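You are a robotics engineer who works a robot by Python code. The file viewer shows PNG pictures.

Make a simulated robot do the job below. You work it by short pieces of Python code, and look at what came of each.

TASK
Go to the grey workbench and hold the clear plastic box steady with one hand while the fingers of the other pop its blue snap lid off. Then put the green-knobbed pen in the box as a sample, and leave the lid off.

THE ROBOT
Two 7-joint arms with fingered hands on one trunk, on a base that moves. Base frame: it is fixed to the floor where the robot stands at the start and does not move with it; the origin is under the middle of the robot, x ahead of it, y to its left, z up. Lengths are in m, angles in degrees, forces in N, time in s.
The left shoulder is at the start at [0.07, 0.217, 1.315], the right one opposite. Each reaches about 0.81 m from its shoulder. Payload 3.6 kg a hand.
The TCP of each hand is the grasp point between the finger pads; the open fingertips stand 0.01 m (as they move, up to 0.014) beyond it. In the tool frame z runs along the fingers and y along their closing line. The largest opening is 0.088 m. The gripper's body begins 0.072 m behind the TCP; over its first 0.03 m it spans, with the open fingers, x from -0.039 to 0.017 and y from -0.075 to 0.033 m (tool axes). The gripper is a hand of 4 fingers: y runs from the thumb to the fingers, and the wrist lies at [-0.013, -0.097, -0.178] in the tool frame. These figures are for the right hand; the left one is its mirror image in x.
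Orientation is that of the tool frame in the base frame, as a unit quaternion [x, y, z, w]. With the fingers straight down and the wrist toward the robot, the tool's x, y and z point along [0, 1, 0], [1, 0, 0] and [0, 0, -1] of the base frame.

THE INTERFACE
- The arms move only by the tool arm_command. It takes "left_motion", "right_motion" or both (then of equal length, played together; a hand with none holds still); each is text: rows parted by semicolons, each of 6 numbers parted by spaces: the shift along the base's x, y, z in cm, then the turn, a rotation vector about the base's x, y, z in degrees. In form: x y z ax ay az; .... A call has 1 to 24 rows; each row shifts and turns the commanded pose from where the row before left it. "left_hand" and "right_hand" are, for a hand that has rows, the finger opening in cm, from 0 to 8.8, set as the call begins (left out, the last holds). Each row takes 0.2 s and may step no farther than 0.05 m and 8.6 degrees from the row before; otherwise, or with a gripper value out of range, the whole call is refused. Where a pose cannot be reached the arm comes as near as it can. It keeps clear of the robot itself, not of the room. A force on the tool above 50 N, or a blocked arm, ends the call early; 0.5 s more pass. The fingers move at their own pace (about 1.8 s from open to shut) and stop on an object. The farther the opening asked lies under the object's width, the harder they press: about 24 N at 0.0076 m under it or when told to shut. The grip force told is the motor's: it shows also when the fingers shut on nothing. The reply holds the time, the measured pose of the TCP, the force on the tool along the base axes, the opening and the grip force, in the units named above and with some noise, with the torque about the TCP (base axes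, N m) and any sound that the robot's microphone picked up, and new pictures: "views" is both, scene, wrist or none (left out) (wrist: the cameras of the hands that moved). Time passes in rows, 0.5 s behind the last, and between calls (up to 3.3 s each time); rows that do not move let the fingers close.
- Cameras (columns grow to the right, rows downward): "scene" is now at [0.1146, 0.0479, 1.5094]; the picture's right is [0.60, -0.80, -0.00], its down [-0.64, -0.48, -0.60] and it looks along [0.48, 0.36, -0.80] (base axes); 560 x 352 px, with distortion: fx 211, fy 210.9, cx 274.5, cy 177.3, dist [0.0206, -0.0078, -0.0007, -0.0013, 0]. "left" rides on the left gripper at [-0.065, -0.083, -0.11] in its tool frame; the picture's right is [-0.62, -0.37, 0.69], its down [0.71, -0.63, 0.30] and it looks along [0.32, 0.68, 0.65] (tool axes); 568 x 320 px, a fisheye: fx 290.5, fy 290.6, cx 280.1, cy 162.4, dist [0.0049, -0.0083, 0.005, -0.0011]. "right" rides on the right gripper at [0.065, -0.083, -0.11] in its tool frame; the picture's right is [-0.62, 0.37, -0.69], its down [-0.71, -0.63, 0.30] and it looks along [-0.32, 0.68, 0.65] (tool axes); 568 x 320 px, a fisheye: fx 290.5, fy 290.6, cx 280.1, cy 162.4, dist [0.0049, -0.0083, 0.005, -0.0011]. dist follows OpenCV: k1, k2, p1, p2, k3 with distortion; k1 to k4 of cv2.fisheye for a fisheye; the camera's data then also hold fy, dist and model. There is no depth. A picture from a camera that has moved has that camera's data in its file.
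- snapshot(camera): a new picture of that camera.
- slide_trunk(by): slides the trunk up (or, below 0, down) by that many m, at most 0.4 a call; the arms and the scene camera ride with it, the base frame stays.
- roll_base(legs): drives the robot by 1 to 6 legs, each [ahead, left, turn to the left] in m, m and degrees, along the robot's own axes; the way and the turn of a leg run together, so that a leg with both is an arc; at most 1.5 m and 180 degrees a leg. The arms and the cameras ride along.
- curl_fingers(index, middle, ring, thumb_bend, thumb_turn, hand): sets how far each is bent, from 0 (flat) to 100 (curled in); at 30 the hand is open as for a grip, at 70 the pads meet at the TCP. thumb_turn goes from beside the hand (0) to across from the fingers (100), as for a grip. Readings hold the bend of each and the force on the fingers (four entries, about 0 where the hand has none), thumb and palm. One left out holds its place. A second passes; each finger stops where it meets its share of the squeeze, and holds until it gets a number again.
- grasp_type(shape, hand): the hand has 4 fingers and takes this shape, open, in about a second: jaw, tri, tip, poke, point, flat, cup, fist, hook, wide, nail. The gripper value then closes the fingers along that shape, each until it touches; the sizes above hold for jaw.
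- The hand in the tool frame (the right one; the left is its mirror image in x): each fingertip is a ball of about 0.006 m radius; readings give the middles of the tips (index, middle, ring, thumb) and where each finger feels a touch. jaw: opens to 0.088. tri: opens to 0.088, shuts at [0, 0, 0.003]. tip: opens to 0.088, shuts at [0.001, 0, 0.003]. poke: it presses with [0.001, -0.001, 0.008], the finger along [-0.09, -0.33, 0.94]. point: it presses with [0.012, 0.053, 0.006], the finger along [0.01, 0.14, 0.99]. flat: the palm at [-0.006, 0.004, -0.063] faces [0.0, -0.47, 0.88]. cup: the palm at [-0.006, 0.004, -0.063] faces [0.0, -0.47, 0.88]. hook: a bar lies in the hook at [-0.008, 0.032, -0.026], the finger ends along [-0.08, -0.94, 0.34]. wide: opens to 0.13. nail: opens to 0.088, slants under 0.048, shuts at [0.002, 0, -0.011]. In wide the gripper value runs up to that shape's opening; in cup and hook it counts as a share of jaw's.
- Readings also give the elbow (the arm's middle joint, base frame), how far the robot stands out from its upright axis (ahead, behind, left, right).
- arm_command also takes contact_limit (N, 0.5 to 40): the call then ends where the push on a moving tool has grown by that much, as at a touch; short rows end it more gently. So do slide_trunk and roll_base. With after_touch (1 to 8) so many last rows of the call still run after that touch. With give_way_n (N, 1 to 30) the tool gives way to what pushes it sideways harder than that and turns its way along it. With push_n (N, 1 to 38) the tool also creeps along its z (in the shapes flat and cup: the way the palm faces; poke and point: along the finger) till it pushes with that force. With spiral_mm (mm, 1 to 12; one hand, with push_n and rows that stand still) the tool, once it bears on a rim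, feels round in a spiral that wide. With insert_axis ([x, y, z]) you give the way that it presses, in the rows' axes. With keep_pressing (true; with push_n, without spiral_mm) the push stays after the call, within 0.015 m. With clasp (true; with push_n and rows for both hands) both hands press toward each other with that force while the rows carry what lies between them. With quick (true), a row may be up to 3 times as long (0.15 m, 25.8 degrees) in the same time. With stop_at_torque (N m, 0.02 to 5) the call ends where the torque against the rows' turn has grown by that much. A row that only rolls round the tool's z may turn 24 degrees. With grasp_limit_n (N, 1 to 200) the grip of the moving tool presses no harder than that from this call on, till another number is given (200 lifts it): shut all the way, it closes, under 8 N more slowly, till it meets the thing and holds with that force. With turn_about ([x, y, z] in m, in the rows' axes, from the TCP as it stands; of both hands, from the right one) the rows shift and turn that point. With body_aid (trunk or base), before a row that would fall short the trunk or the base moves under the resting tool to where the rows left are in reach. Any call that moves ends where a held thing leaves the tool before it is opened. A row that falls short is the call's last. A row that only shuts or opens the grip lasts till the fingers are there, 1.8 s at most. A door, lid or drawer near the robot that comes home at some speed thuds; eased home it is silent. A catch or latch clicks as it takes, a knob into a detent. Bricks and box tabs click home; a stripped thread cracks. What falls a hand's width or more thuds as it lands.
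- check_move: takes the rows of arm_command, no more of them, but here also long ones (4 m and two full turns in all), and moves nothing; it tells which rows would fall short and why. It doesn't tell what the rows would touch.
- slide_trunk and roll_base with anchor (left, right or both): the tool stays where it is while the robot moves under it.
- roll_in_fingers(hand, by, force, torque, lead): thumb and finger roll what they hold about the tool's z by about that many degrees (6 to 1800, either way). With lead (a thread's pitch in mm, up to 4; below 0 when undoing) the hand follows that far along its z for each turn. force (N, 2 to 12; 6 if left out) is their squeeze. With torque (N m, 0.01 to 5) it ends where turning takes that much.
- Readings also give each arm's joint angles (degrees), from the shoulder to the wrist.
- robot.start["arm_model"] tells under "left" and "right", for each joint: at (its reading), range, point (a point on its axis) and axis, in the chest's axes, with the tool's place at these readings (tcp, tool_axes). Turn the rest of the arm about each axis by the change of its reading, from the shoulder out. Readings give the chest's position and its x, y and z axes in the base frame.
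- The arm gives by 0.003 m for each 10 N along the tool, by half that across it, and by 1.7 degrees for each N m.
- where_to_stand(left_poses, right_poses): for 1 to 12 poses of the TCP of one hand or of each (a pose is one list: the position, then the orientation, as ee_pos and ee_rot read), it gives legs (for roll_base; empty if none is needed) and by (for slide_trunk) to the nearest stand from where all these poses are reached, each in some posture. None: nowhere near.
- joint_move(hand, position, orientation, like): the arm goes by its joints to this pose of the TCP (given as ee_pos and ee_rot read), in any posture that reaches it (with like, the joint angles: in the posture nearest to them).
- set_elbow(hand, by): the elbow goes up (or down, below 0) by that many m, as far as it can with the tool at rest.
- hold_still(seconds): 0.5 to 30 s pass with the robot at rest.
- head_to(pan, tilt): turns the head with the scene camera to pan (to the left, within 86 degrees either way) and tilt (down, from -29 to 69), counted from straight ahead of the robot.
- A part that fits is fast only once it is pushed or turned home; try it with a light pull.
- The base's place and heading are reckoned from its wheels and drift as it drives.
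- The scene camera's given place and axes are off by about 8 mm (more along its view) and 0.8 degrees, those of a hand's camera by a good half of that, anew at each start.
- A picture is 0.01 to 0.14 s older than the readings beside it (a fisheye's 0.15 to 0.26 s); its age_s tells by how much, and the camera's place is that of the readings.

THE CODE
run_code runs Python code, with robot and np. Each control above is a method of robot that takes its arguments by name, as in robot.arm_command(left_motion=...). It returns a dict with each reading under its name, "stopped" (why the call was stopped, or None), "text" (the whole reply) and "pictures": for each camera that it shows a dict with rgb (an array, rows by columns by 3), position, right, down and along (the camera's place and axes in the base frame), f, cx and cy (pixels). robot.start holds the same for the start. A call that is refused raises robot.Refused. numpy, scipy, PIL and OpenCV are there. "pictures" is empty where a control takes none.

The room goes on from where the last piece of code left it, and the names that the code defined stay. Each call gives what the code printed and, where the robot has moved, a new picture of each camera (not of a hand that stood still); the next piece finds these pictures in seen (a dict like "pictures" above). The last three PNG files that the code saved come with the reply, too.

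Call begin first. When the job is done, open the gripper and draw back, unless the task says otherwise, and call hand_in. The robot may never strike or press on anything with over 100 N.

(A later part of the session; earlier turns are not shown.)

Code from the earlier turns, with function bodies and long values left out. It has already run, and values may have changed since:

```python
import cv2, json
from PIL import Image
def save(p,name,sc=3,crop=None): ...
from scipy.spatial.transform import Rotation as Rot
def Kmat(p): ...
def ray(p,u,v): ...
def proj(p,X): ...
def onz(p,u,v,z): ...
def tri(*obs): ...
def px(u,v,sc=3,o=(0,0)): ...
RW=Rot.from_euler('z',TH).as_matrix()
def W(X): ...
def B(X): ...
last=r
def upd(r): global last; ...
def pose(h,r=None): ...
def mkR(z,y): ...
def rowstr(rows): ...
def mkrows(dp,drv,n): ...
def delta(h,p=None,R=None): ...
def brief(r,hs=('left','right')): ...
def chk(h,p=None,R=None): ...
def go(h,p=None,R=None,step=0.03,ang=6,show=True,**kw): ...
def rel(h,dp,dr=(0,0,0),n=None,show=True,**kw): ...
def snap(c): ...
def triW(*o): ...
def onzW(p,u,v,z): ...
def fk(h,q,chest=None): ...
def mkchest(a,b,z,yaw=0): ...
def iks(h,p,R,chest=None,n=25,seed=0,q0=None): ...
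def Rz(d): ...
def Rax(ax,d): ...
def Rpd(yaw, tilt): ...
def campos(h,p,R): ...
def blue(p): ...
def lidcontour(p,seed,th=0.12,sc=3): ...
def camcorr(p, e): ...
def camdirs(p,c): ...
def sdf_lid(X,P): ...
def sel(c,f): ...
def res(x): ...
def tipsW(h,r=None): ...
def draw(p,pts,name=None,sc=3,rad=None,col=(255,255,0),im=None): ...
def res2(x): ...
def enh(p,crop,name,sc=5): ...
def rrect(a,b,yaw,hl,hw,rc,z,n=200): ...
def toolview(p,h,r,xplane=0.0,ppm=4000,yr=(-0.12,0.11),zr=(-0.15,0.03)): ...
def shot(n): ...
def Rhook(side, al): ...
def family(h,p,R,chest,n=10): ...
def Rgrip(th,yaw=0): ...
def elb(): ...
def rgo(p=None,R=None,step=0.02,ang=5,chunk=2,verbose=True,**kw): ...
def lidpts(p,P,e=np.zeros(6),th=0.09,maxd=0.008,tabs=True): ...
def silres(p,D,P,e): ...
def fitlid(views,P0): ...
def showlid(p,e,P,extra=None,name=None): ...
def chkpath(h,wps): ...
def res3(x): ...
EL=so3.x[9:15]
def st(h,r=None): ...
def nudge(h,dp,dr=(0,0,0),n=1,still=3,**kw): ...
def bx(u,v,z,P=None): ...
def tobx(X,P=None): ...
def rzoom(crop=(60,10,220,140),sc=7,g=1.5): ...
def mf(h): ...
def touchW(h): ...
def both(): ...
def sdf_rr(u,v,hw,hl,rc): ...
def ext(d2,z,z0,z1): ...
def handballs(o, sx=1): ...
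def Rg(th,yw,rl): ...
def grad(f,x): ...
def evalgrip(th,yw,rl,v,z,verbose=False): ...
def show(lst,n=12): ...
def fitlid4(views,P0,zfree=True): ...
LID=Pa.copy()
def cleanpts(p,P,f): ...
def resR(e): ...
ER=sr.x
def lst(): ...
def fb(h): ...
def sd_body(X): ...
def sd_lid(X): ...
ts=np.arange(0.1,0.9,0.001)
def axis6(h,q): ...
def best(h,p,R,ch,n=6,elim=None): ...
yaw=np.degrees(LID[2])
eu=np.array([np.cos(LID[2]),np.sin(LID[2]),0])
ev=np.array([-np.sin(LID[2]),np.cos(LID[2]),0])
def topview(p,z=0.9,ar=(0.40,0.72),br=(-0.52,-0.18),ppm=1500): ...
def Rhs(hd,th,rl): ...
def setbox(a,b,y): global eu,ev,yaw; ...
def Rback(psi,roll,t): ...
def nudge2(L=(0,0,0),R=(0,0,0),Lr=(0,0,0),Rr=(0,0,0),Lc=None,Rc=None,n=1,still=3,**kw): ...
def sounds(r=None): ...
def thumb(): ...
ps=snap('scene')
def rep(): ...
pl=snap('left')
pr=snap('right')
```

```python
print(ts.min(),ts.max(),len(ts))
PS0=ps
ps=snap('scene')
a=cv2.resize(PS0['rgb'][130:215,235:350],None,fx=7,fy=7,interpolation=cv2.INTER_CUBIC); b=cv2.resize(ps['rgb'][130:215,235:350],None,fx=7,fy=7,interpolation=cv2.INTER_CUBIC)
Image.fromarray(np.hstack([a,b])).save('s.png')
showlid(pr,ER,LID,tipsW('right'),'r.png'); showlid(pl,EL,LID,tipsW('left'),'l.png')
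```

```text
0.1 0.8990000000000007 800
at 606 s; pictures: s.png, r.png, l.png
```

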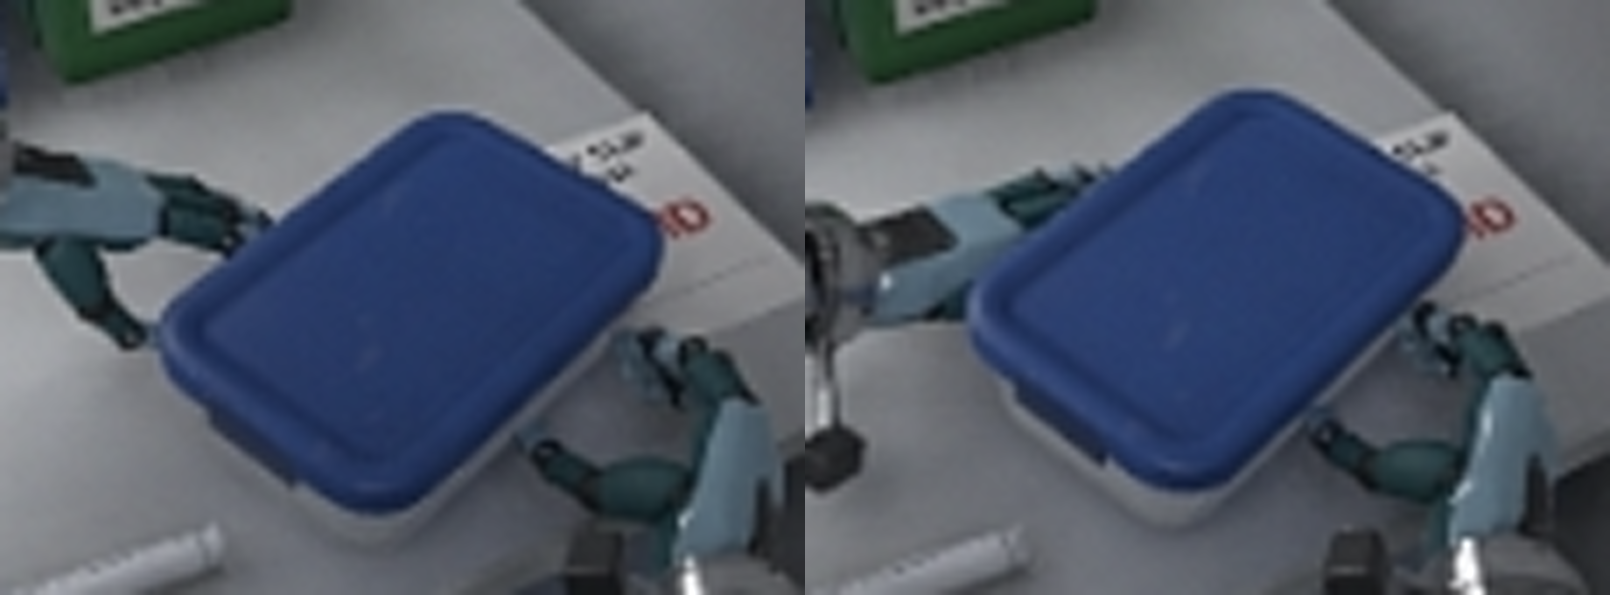

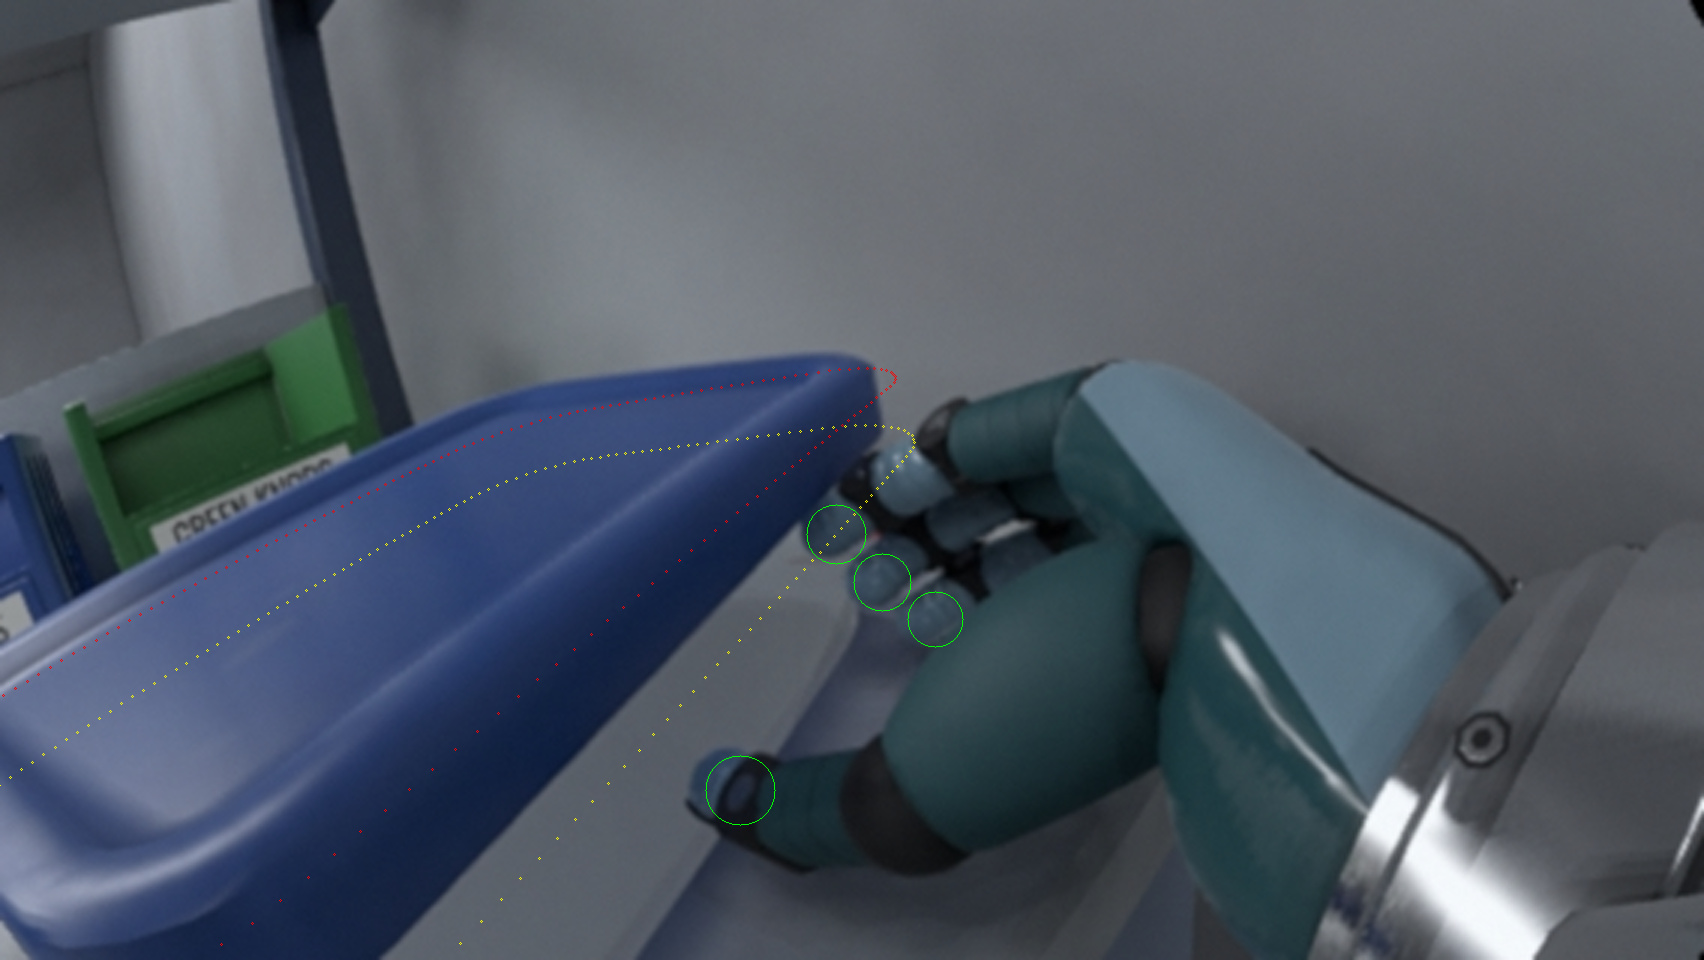

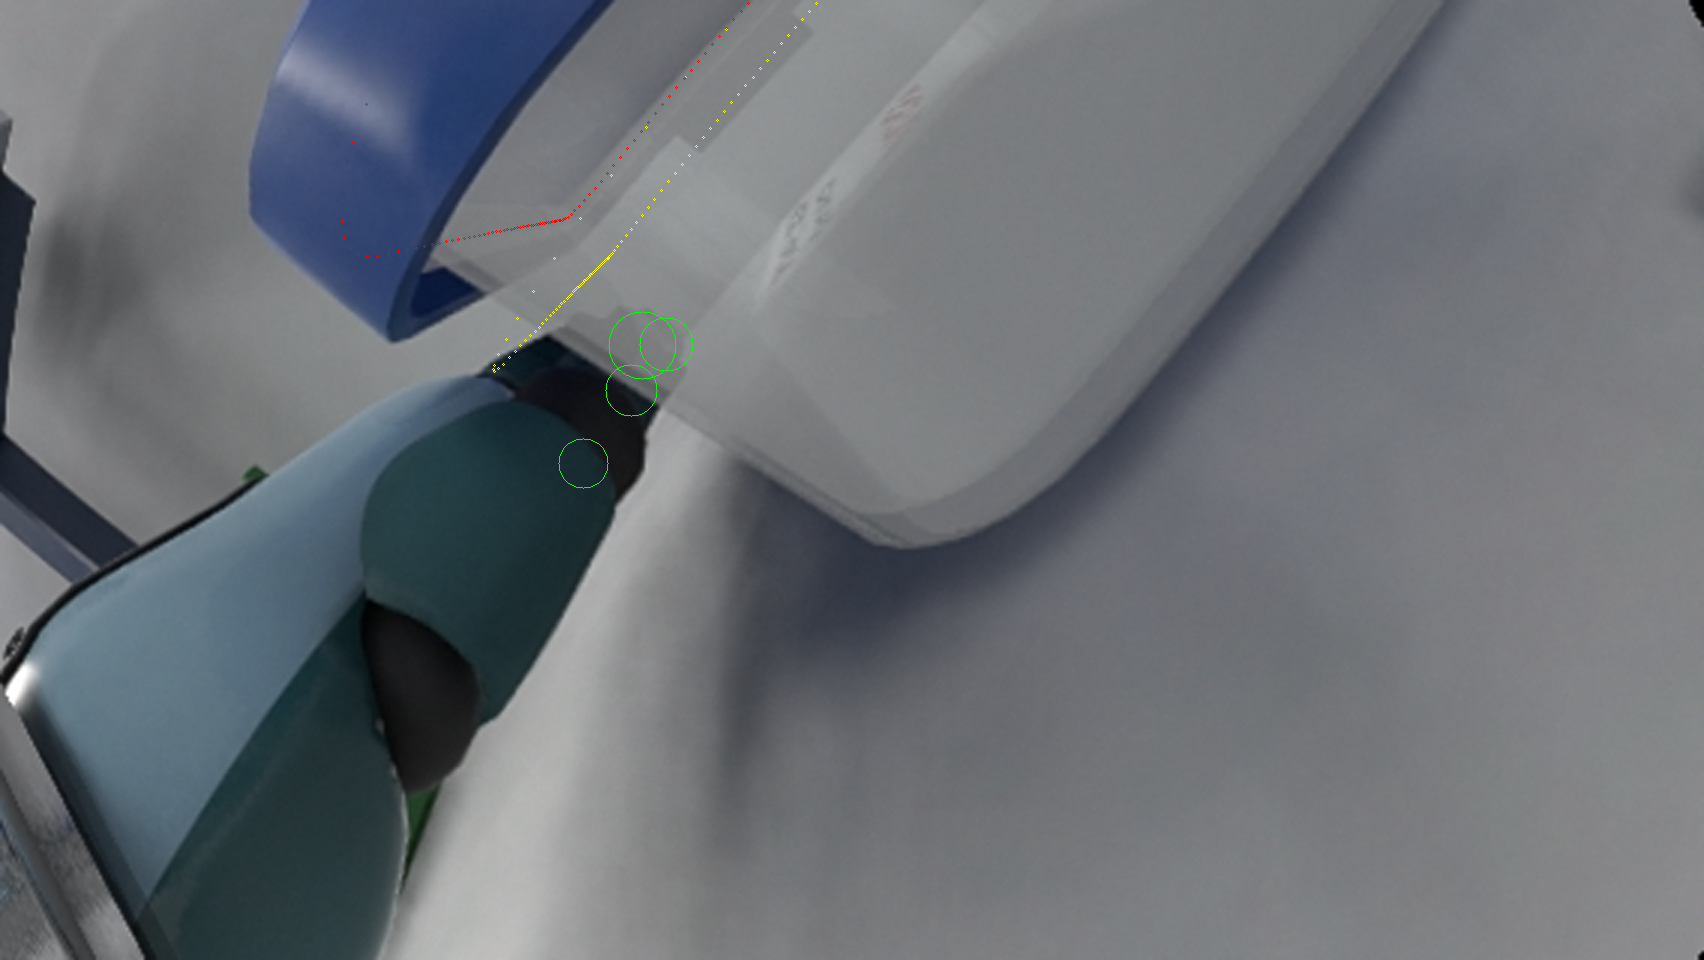

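```python
r=nudge2(L=(-0.001,0,-0.003),still=2)
for i in range(10):
    P=abs(fb('right')[0]); dl=-0.001 if P<21 else 0; dr=0.0006 if P<22 else 0
    t=touchW('right')[0]
    r=nudge2(L=(dl,0,0),R=(dr,0,0),Rr=(-1.3,0,0),Rc=thumb(),still=2)
    t=touchW('right'); print('     ',t[0],last['right_fingertips'][0])
    if sounds() or last['right_finger forces'][0]>12: break
pl=snap('left'); pr=snap('right'); save(pl,'l.png',2); save(pr,'r.png',2)
```

```text
L [21.5  1.1  2. ] [0.0, 0.0, 0.0, 0.1, 24.2, 0.1] th [ 74.2   2.2 932.6] | R [-21.4  -1.5  -2.3] [0.1, 0.1, 0.0, 0.1, 21.1, 0.0] th [-58.2   0.9 919.4] idx [-61.1 -53.  941.8] []
L [21.7  1.5  2.1] [0.1, 0.0, 0.2, 0.0, 24.5, 0.1] th [ 74.2   2.5 932.7] | R [-21.8  -1.4  -1.6] [0.3, 0.1, 0.0, 0.0, 22.1, 0.1] th [-57.9  -0.4 920.4] idx [-59.  -53.8 943.2] []
      (array([-0.0627, -0.0547,  0.9518]), array([-0.0038, -0.0008,  0.0086])) [0.0052, 0.0293, 0.0047]
L [21.7  1.3  2. ] [0.1, 0.0, 0.1, 0.0, 27.0, 0.0] th [ 76.5   0.5 932.9] | R [-21.8  -1.3  -1.4] [0.9, 0.1, 0.0, 0.1, 21.4, 0.0] th [-57.5  -0.2 920.9] idx [-60.6 -52.8 944. ] []
      (array([-0.0627, -0.0546,  0.9511]), array([-0.0021, -0.0018,  0.0071])) [0.0048, 0.0281, 0.0033]
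L [22.6  1.1  1.6] [0.1, 0.0, 0.1, 0.1, 27.1, 0.0] th [ 73.9  -0.1 934.8] | R [-22.7  -1.6  -2.5] [2.7, 0.1, 0.1, 0.0, 22.5, 0.1] th [-58.3   0.6 920.2] idx [-60.  -51.9 946.3] []
      (array([-0.063 , -0.0518,  0.9535]), array([-0.003 ,  0.0001,  0.0072])) [0.0055, 0.0294, 0.0037]
L [23.7  1.3  1.9] [0.1, 0.0, 0.0, 0.0, 26.8, 0.0] th [ 75.   -0.3 933.5] | R [-23.3  -1.2  -1.3] [3.1, 0.1, 0.0, 0.1, 22.9, 0.0] th [-57.   -0.5 922.2] idx [-59.4 -51.9 948.9] []
      (array([-0.0623, -0.0521,  0.9553]), array([-0.0029, -0.0002,  0.0064])) [0.0055, 0.0294, 0.0037]
L [24.6  1.2  2. ] [0.1, 0.1, 0.0, 0.0, 25.8, 0.1] th [ 75.4   1.9 932.8] | R [-24.2  -0.8  -0.5] [4.0, 0.1, 0.0, 0.0, 21.9, 0.1] th [-57.3   1.  923.2] idx [-59.8 -51.  950.1] []
      (array([-0.0627, -0.0511,  0.9552]), array([-0.0029, -0.0001,  0.0051])) [0.0055, 0.0294, 0.0037]
L [22.5  1.9  0.9] [0.0, 0.0, 0.0, 0.0, 25.0, 0.0] th [ 72.9   0.5 932.8] | R [-22.3  -1.7  -1.7] [2.9, 0.1, 0.0, 0.1, 20.1, 0.0] th [-59.5  -0.9 921.7] idx [-60.7 -51.1 953.3] ['heard: pop']
      (array([-0.0557, -0.0529,  0.9566]), array([ 0.005 , -0.0018,  0.0034])) [0.0062, 0.0297, 0.003]
at 613 s; pictures: scene, right, left, l.png, r.png
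```

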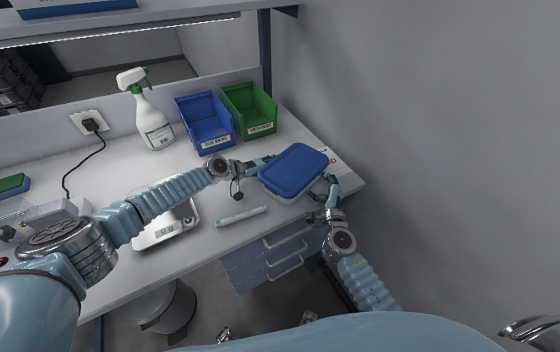

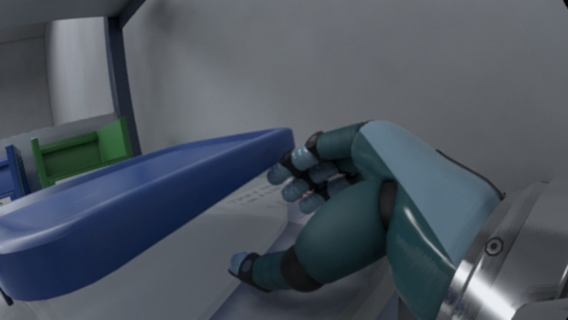

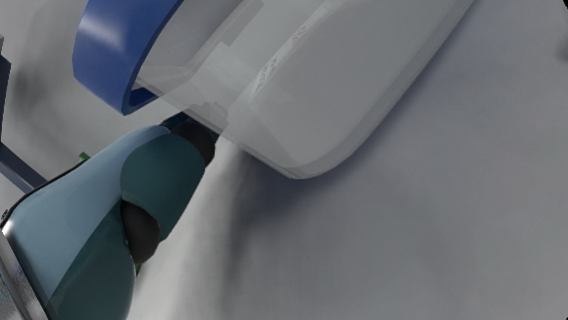

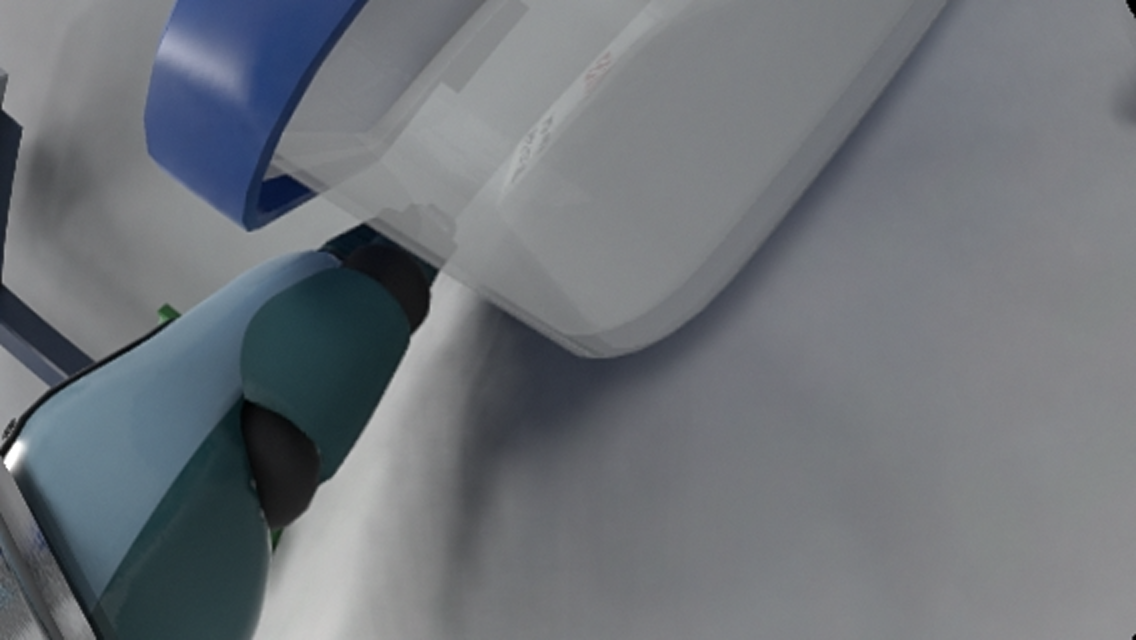

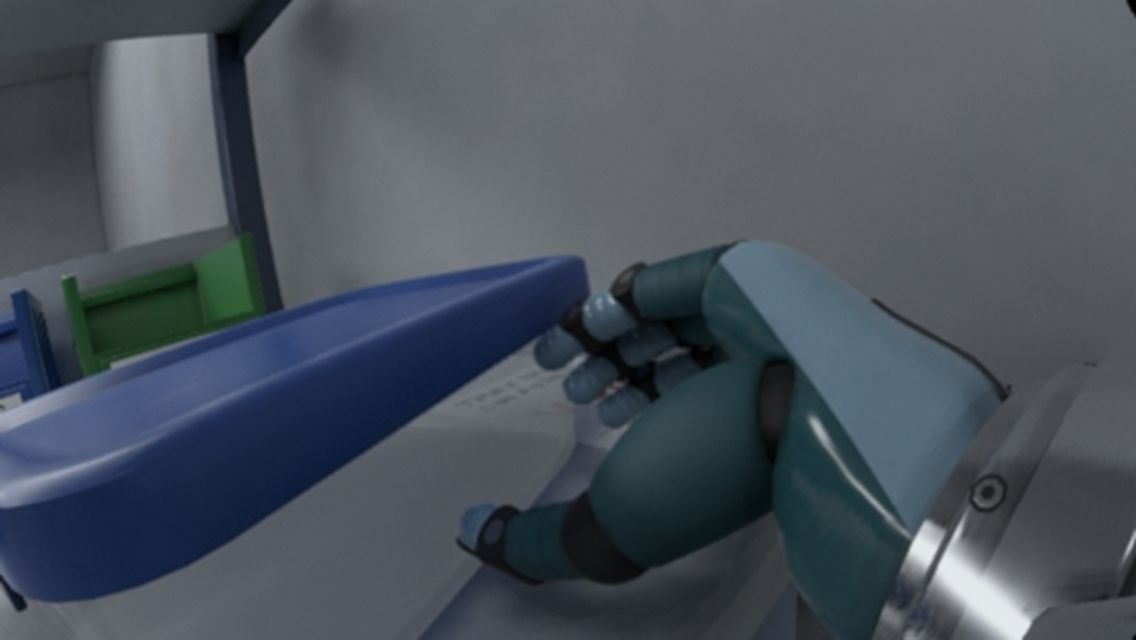

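```python
for i in range(6):
    rz=-0.8 if last['right_finger forces'][0]>1.2 else 0
    r=nudge2(Rr=(-1.6,0,rz),Rc=thumb(),still=2)
    t=touchW('right'); print('     ',t[0])
    if sounds() or last['right_finger forces'][0]>7: break
pl=snap('left'); pr=snap('right'); save(pl,'l.png',2); save(pr,'r.png',3); save(snap('scene'),'s.png',9,crop=(225,120,365,235))
print(elb(),last['right_joint angles'])
```

```text
L [22.2  1.7  1.8] [0.0, 0.0, 0.0, 0.0, 24.6, 0.0] th [ 73.    0.7 933.3] | R [-23.   -1.6  -1.4] [2.5, 0.0, 0.0, 0.0, 20.6, 0.0] th [-58.4  -1.1 921.4] idx [-62.6 -49.9 952.8] []
      (array([-0.06  , -0.0519,  0.9572]), array([ 0.0026, -0.002 ,  0.0043]))
L [22.3  1.8  2. ] [0.0, 0.1, 0.0, 0.0, 25.5, 0.1] th [ 74.4   1.4 933.4] | R [-23.   -1.7  -1.6] [2.9, 0.0, 0.1, 0.1, 20.9, 0.0] th [-58.4  -2.2 921.8] idx [-62.5 -48.3 954. ] []
      (array([-0.0591, -0.0501,  0.9595]), array([ 0.0034, -0.0017,  0.0055]))
L [22.3  1.7  1.9] [0.0, 0.1, 0.0, 0.0, 25.0, 0.1] th [ 74.8   1.3 932.9] | R [-22.4  -1.4  -2. ] [2.2, 0.1, 0.1, 0.1, 20.7, 0.1] th [-57.6  -1.3 922.2] idx [-61.9 -47.2 955.8] []
      (array([-0.0563, -0.05  ,  0.9585]), array([ 0.0056, -0.0028,  0.0027]))
L [22.5  2.7  1.3] [0.1, 0.0, 0.1, 0.0, 25.6, 0.0] th [ 74.6   1.6 933.3] | R [-23.2  -2.3  -1.2] [3.3, 0.1, 0.0, 0.0, 20.8, 0.0] th [-57.8  -1.8 921.9] idx [-63.  -48.3 956.4] []
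      (array([-0.0573, -0.0502,  0.9595]), array([ 0.0056, -0.0019,  0.0031]))
L [22.3  2.7  1.1] [0.0, 0.1, 0.0, 0.0, 25.9, 0.0] th [ 74.8   1.7 933. ] | R [-22.7  -2.4  -1.5] [4.0, 0.1, 0.0, 0.0, 19.8, 0.0] th [-57.6  -2.2 921.9] idx [-61.8 -47.  957.3] []
      (array([-0.0576, -0.0503,  0.9594]), array([ 0.0042, -0.0034,  0.0021]))
L [22.7  2.4  2. ] [0.0, 0.0, 0.0, 0.0, 25.3, 0.1] th [ 74.3   1.7 933.9] | R [-22.6  -2.5  -0. ] [0.9, 0.0, 0.1, 0.0, 21.2, 0.0] th [-55.4   0.4 919.9] idx [-62.6 -44.3 962.4] []
      (array([-0.0579, -0.0455,  0.9635]), array([ 0.0047, -0.0011,  0.001 ]))
[-0.028  -0.1927  0.9496] [-17.9, 14.0, -15.4, 110.8, -97.3, -34.1, 155.5]
at 619 s; pictures: scene, right, l.png, r.png, s.png
```

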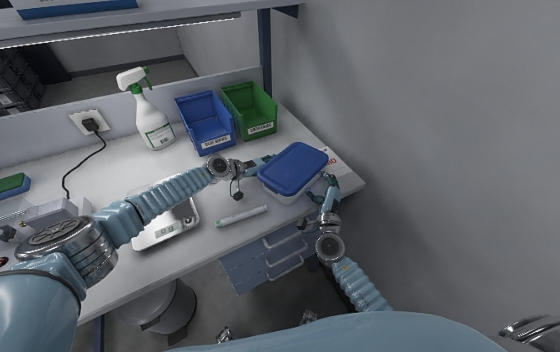

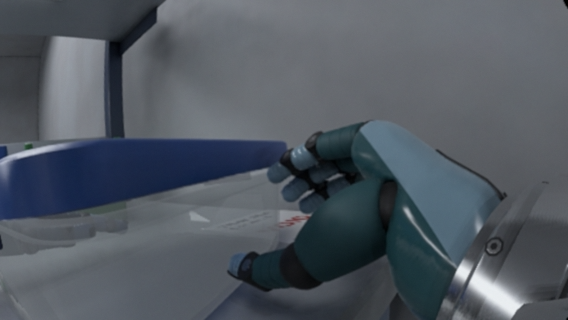

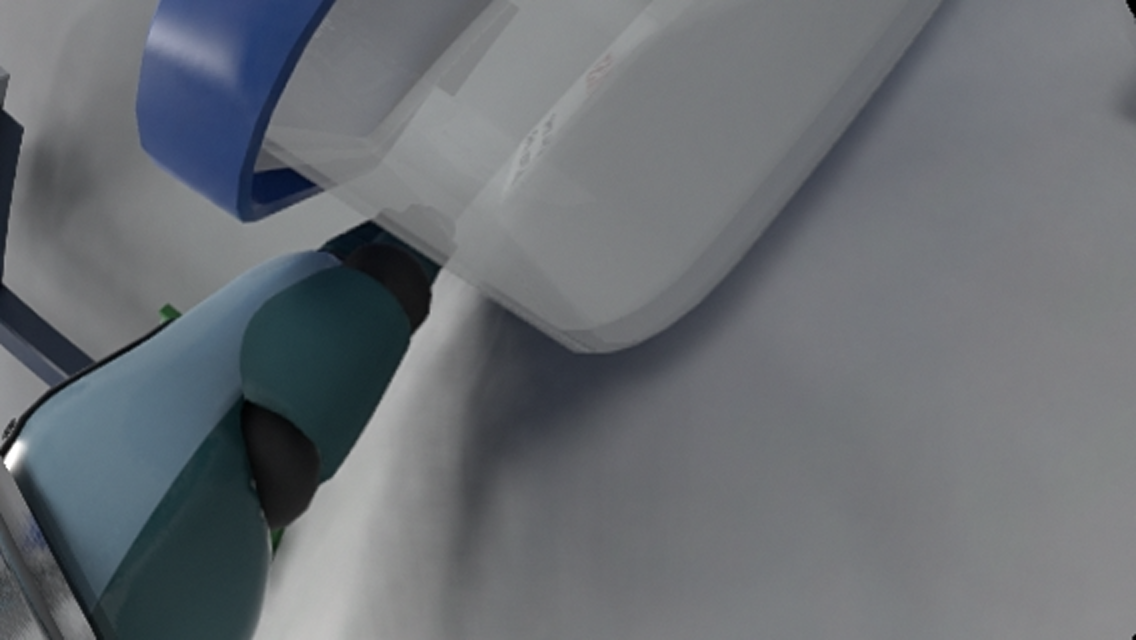

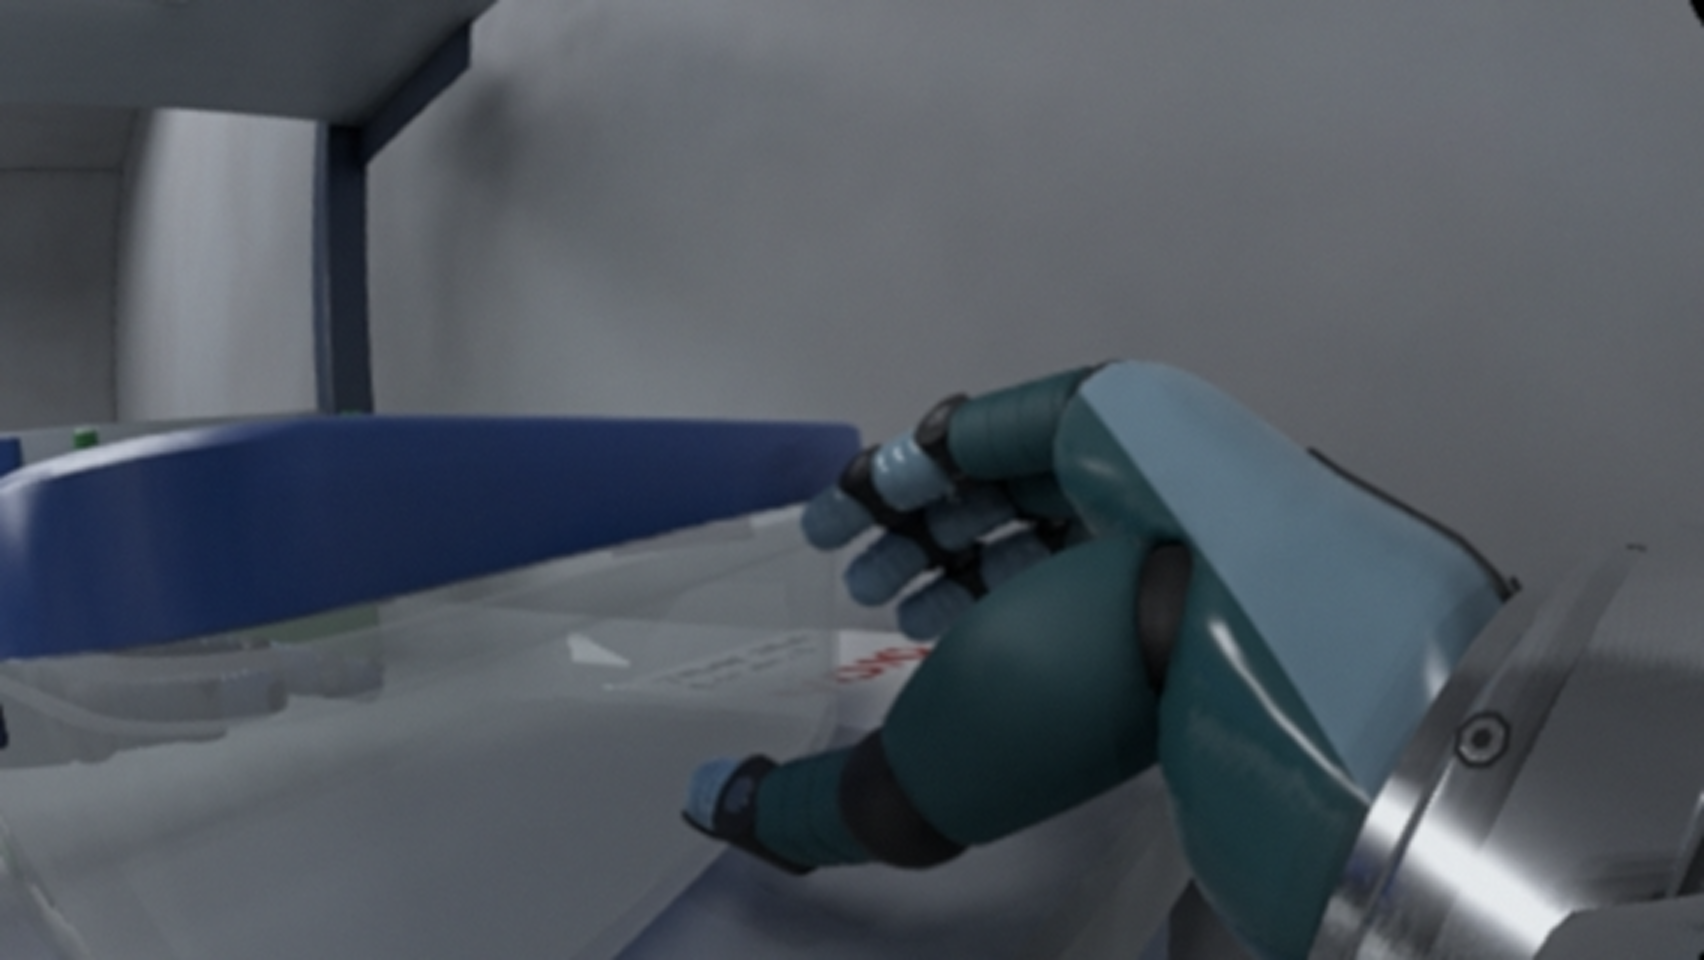

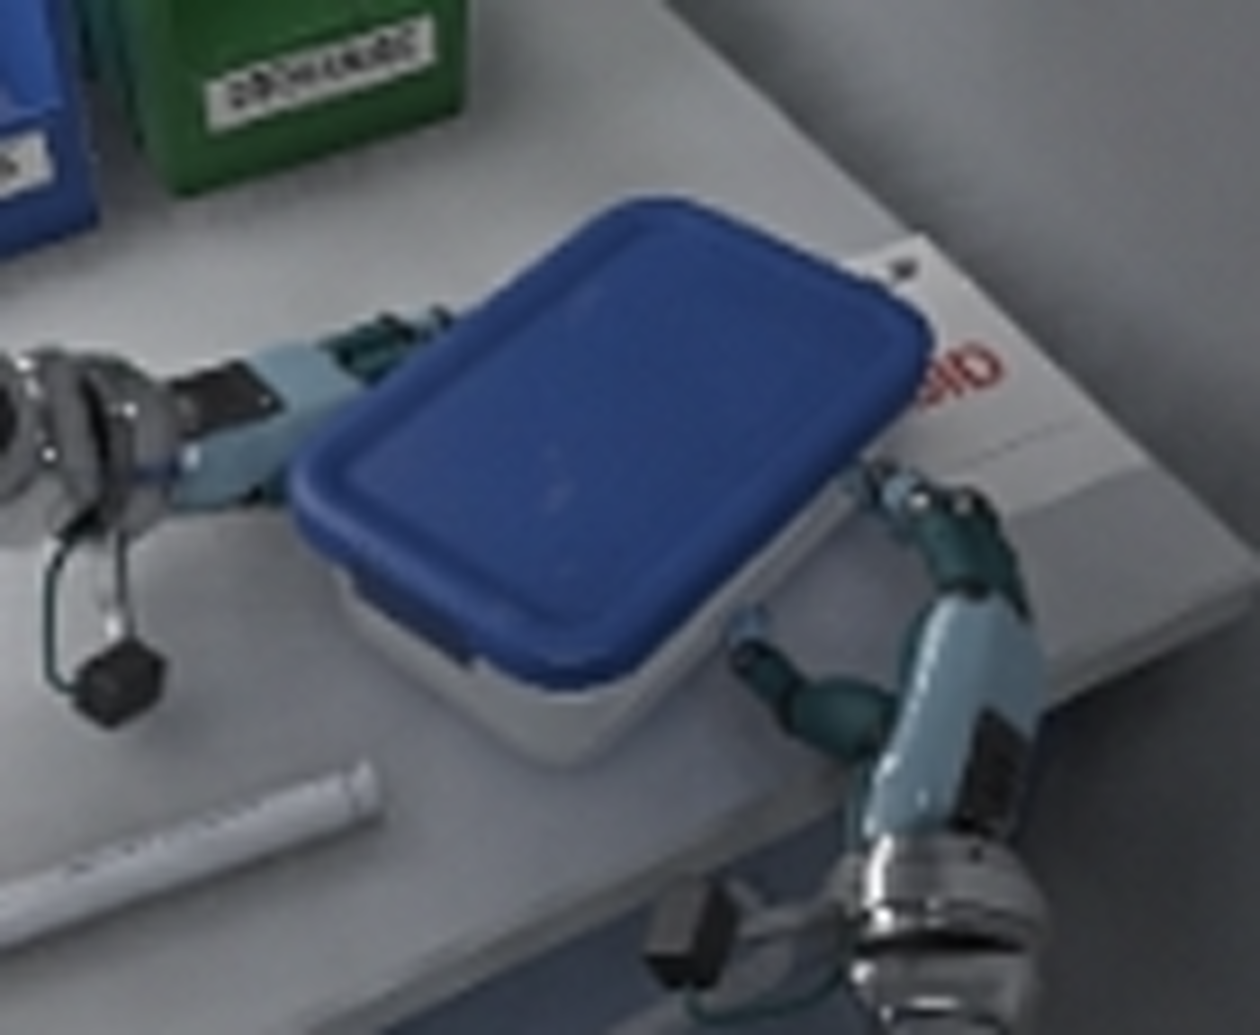

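```python
p,R=pose('right'); M=np.stack([eu,ev,[0,0,1]],1); Rb=M.T@R
print('tool axes in box frame\n',Rb.round(2)); print(tobx(tipsW('right')),tobx(p))
def Rzr(hd,th,rl):
    """tool z heading hd (rel. box), pitched down th, rolled about tool z: rl=0 handshake, +90 palm-down, -90 palm-up"""
    t=np.radians(th); R0=mkR([np.cos(t),0,-np.sin(t)],[0,-1,0])
    return Rz(yaw+hd)@R0@Rot.from_euler('z',-rl,degrees=True).as_matrix()
def angs(R):
    Rb=np.stack([eu,ev,[0,0,1]],1).T@R; z=Rb[:,2]; hd=np.degrees(np.arctan2(z[1],z[0])); th=-np.degrees(np.arcsin(z[2]))
    D=Rzr(hd,th,0).T@R; return round(hd,1),round(th,1),round(-np.degrees(np.arctan2(D[1,0],D[0,0])),1)
print(angs(R), angs(Rzr(5,15,-90)), Rzr(0,15,-90)[:,1].round(2))
TR=np.array(last['right_fingertips'])
def at(tip,X,R): return np.array(X)-R@np.array(tip)
th=thumb(); hd0,th0,rl0=angs(R)
T88=np.array([0.005,0.049,0.002])
path=[(at(TR[3],th,Rzr(hd0,th0,65)),Rzr(hd0,th0,65))]
for hd,t,rl,v in [(5,12,30,-0.02),(16,12,0,-0.01),(14,12,-30,-0.01),(6,12,-60,-0.01),(0,15,-90,-0.01)]:
    Rk=Rzr(hd,t,rl); path.append((at(T88,bx(-0.05,v,0.979),Rk),Rk))
Rk=Rzr(0,15,-90); path.append((bx(-0.04,-0.003,0.993),Rk))
chkpath('right',path[:1]); chkpath('right',path)
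c=(W(last['chest position']),RW.T@np.array(last['chest axes']).T)
for pk,Rk in path:
    f=family('right',pk,Rk,c,8); print(angs(Rk),[(int(m),q.astype(int).tolist(),float(e[1])) for m,q,e,w in f][:3],f[0][3] if f else None)
```

```text
tool axes in box frame
 [[ 0.41 -0.17  0.9 ]
 [ 0.47 -0.81 -0.36]
 [ 0.78  0.57 -0.25]]
[[-0.0626 -0.0443  0.9624]
 [-0.0684 -0.0499  0.9489]
 [-0.0773 -0.0565  0.9394]
 [-0.0554  0.0004  0.9199]] [[-0.0624 -0.0219  0.9401]]
(np.float64(-22.0), np.float64(14.4), np.float64(36.0)) (np.float64(5.0), np.float64(15.0), np.float64(-90.0)) [-0.24 -0.09 -0.97]
every row is in reach
right fingertips at the last pose, as now bent (base frame): [[0.562, 0.05, 0.979], [0.566, 0.038, 0.97], [0.569, 0.024, 0.966], [0.54, 0.059, 0.92]]
right hand would fall short: row 2, 3 (row 2: joint 7 at its end (1 is at the shoulder); short by 0.007 m and 9.0 degrees; another posture of the arm reaches the last pose; with body_aid the robot looks for a place from which the rows are in reach)
right fingertips at the last pose, as now bent (base frame): [[0.554, 0.061, 0.963], [0.542, 0.071, 0.965], [0.529, 0.077, 0.965], [0.557, 0.079, 1.023]]
(np.float64(-22.0), np.float64(14.4), np.float64(65.0)) [(37, [-10, 36, -29, 107, 75, 45, -26], -0.292), (35, [43, 57, -95, 107, 107, 80, -26], -0.394), (29, [-20, 6, -6, 107, 22, 23, 6], -0.157)] [ 0.289 -0.218  0.903]
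(np.float64(5.0), np.float64(12.0), np.float64(30.0)) [(29, [-16, 42, -23, 115, 85, 28, 3], -0.308), (13, [-23, -10, 7, 115, 101, -22, -48], -0.084), (3, [-21, 28, -13, 115, -113, -16, -169], -0.25)] [ 0.266 -0.236  0.93 ]
(np.float64(16.0), np.float64(12.0), np.float64(0.0)) [(16, [-25, 12, -1, 128, 30, -23, 64], -0.18), (16, [-18, 51, -19, 128, 145, 25, -23], -0.341), (9, [-24, -14, 8, 128, 47, -38, 27], -0.065)] [ 0.257 -0.239  0.999]
(np.float64(14.0), np.float64(12.0), np.float64(-30.0)) [(9, [-14, 33, -9, 135, 14, -50, 126], -0.283), (5, [65, 77, -96, 135, -3, -45, -167], -0.427), (5, [-16, -18, 5, 135, 16, -63, 73], -0.059)] [ 0.277 -0.231  1.073]
(np.float64(6.0), np.float64(12.0), np.float64(-60.0)) [(11, [5, 44, -16, 133, -149, 70, -19], -0.344), (8, [72, 74, -89, 133, 36, -49, -164], -0.429), (6, [63, 74, -80, 133, 36, -50, -166], -0.427)] [ 0.314 -0.239  1.131]
(np.float64(-0.0), np.float64(15.0), np.float64(-90.0)) [(21, [49, 70, -55, 123, -112, 57, 14], -0.422), (21, [60, 72, -67, 123, -110, 53, 15], -0.426), (21, [87, 73, -96, 123, -107, 46, 18], -0.429)] [ 0.354 -0.282  1.166]
(np.float64(-0.0), np.float64(15.0), np.float64(-90.0)) [(22, [37, 66, -47, 122, -118, 56, 12], -0.414), (22, [62, 71, -76, 122, -114, 48, 17], -0.426), (22, [58, 71, -71, 122, -114, 49, 16], -0.425)] [ 0.353 -0.281  1.133]
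at 619 s; pictures: scene
```

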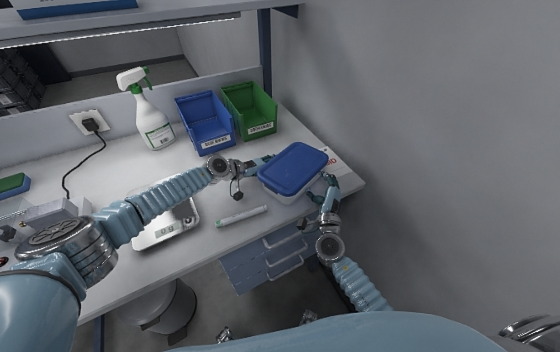

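```python
for i in range(10):
    if abs(fb('right')[0])<11.5 or sounds(): break
    du=np.clip(-0.057-tobx(thumb())[0,0],-0.001,0.001)*0.5
    r=nudge2(L=(0.0013,0,0),R=(-0.0006+du,0,0),still=2)
for i in range(5):
    idx=tobx(tipsW('right'))[0]
    deeper=2.0 if idx[2]>0.968 else 0.5
    p,R=pose('right'); d=tobx(tipsW('right'))[0]-tobx(tipsW('right'))[3]; ax=np.cross(d,[1,0,0]); ax/=np.linalg.norm(ax)
    r=nudge2(Rr=np.array([-4.0,0,0])+deeper*ax,Rc=thumb(),n=2,still=2)
    print('     ',touchW('right')[:3],last['right_joint angles'],elb().round(3))
    if sounds() or max(last['right_finger forces'][:3])>5 or elb()[1]<-0.32: break
pr=snap('right'); save(pr,'r.png',3); save(snap('scene'),'s.png',9,crop=(225,120,365,235))
```

```text
L [19.8  2.   1.4] [0.0, 0.0, 0.1, 0.0, 22.4, 0.0] th [ 74.7   1.5 930.8] | R [-19.3  -2.3  -0.1] [3.1, 0.0, 0.0, 0.0, 17.3, 0.0] th [-57.8  -0.1 919.5] idx [-62.8 -45.5 960. ] []
L [19.   1.3  1.1] [0.1, 0.0, 0.0, 0.0, 21.2, 0.1] th [ 74.3   2.  931.4] | R [-19.3  -1.4   0. ] [4.2, 0.0, 0.0, 0.0, 16.9, 0.1] th [-57.7   1.1 920.5] idx [-64.5 -44.6 960. ] []
L [19.1  0.2  1.2] [0.0, 0.0, 0.1, 0.0, 21.3, 0.0] th [ 76.9   0.9 932.5] | R [-19.   -0.3  -2.7] [0.1, 0.0, 0.0, 0.0, 19.3, 0.0] th [-57.2  -0.3 922. ] idx [-64.5 -40.8 957.1] []
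L [18.4  0.7  1.5] [0.0, 0.1, 0.1, 0.0, 19.9, 0.0] th [ 76.2   1.  930.4] | R [-18.7  -1.1  -2.6] [1.1, 0.0, 0.0, 0.1, 17.4, 0.0] th [-57.1   1.2 921.1] idx [-64.3 -42.1 958. ] []
L [16.4  0.5  1. ] [0.0, 0.0, 0.0, 0.0, 17.3, 0.0] th [ 76.1  -0.8 930.9] | R [-16.3  -0.5  -2.1] [1.4, 0.1, 0.1, 0.1, 14.8, 0.1] th [-57.9   1.7 921.9] idx [-63.8 -44.4 959.2] []
L [16.1  0.6  0.8] [0.1, 0.1, 0.0, 0.1, 17.4, 0.0] th [ 75.3  -1.2 931.3] | R [-16.1  -0.6  -0.3] [1.8, 0.1, 0.0, 0.0, 14.6, 0.1] th [-57.4   0.6 921.2] idx [-64.7 -45.2 959.7] []
L [15.5  0.5  0.3] [0.0, 0.1, 0.0, 0.0, 16.0, 0.0] th [ 75.1   1.6 929.9] | R [-15.6  -0.3  -2.2] [1.2, 0.0, 0.1, 0.1, 14.4, 0.1] th [-56.9  -1.3 920.8] idx [-64.2 -43.6 959.1] []
L [13.4  0.2  0.2] [0.0, 0.0, 0.0, 0.0, 13.8, 0.1] th [ 75.2   1.6 930.1] | R [-13.4  -0.3  -1.9] [1.1, 0.1, 0.0, 0.0, 12.2, 0.1] th [-56.9   0.5 921.4] idx [-64.2 -42.8 958.8] []
L [12.2  0.   0.2] [0.1, 0.0, 0.1, 0.1, 13.4, 0.0] th [ 76.8   0.7 928.9] | R [-12.7  -0.2  -1.2] [0.6, 0.0, 0.0, 0.1, 12.3, 0.0] th [-57.5   2.2 922. ] idx [-63.1 -41.8 958.4] []
L [12.  -0.2  0.5] [0.0, 0.0, 0.1, 0.0, 12.4, 0.0] th [ 75.9  -0.3 930. ] | R [-12.4   0.1  -2. ] [0.3, 0.0, 0.1, 0.0, 12.4, 0.1] th [-57.6   1.8 921.6] idx [-64.2 -43.3 958.3] []
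L [12.5 -0.2  0.3] [0.0, 0.1, 0.0, 0.0, 12.4, 0.1] th [ 75.8  -0.4 930. ] | R [-12.2   0.5  -2.1] [0.1, 0.0, 0.0, 0.0, 12.5, 0.1] th [-57.   2. 921.] idx [-63.9 -39.7 961. ] []
      [None, None, None] [-17.4, 16.2, -17.1, 109.5, -102.2, -36.8, 159.0] [-0.027 -0.201  0.953]
L [12.5 -0.6  0.5] [0.0, 0.0, 0.1, 0.0, 12.1, 0.0] th [ 74.3  -0.4 929.6] | R [-12.1   0.1  -2.1] [0.0, 0.0, 0.1, 0.0, 12.3, 0.1] th [-58.7   1.  922.1] idx [-65.2 -36.8 964.3] []
      [None, None, None] [-16.7, 18.6, -18.6, 108.1, -106.3, -39.1, 161.7] [-0.027 -0.209  0.956]
L [11.2  0.1  0.5] [0.1, 0.0, 0.0, 0.1, 10.7, 0.0] th [ 76.4  -0.3 929.4] | R [-11.3   0.5  -2.1] [0.1, 0.0, 0.0, 0.0, 10.9, 0.1] th [-58.4   1.9 920.8] idx [-63.8 -34.  966.9] []
      [None, None, None] [-15.6, 20.4, -20.1, 106.7, -110.0, -41.5, 163.5] [-0.026 -0.223  0.953]
L [11.6 -0.2  0.4] [0.1, 0.1, 0.0, 0.0, 11.7, 0.0] th [ 76.9   0.  931.1] | R [-11.8   0.6  -2. ] [0.0, 0.0, 0.0, 0.1, 11.7, 0.0] th [-56.8   0.8 921.7] idx [-61.5 -31.6 970.3] []
      [None, None, None] [-14.5, 22.2, -21.5, 105.2, -113.3, -43.5, 164.6] [-0.023 -0.233  0.958]
L [11.2 -0.3  0.2] [0.0, 0.1, 0.0, 0.0, 11.2, 0.0] th [ 76.5  -0.  929.9] | R [-11.4   0.3  -2.1] [0.1, 0.0, 0.1, 0.0, 11.4, 0.1] th [-57.3   1.6 922.1] idx [-60.6 -28.1 970.9] []
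      [None, None, None] [-13.9, 24.3, -22.3, 104.7, -115.5, -43.8, 164.4] [-0.021 -0.236  0.962]
at 635 s; pictures: scene, right, left, r.png, s.png
```

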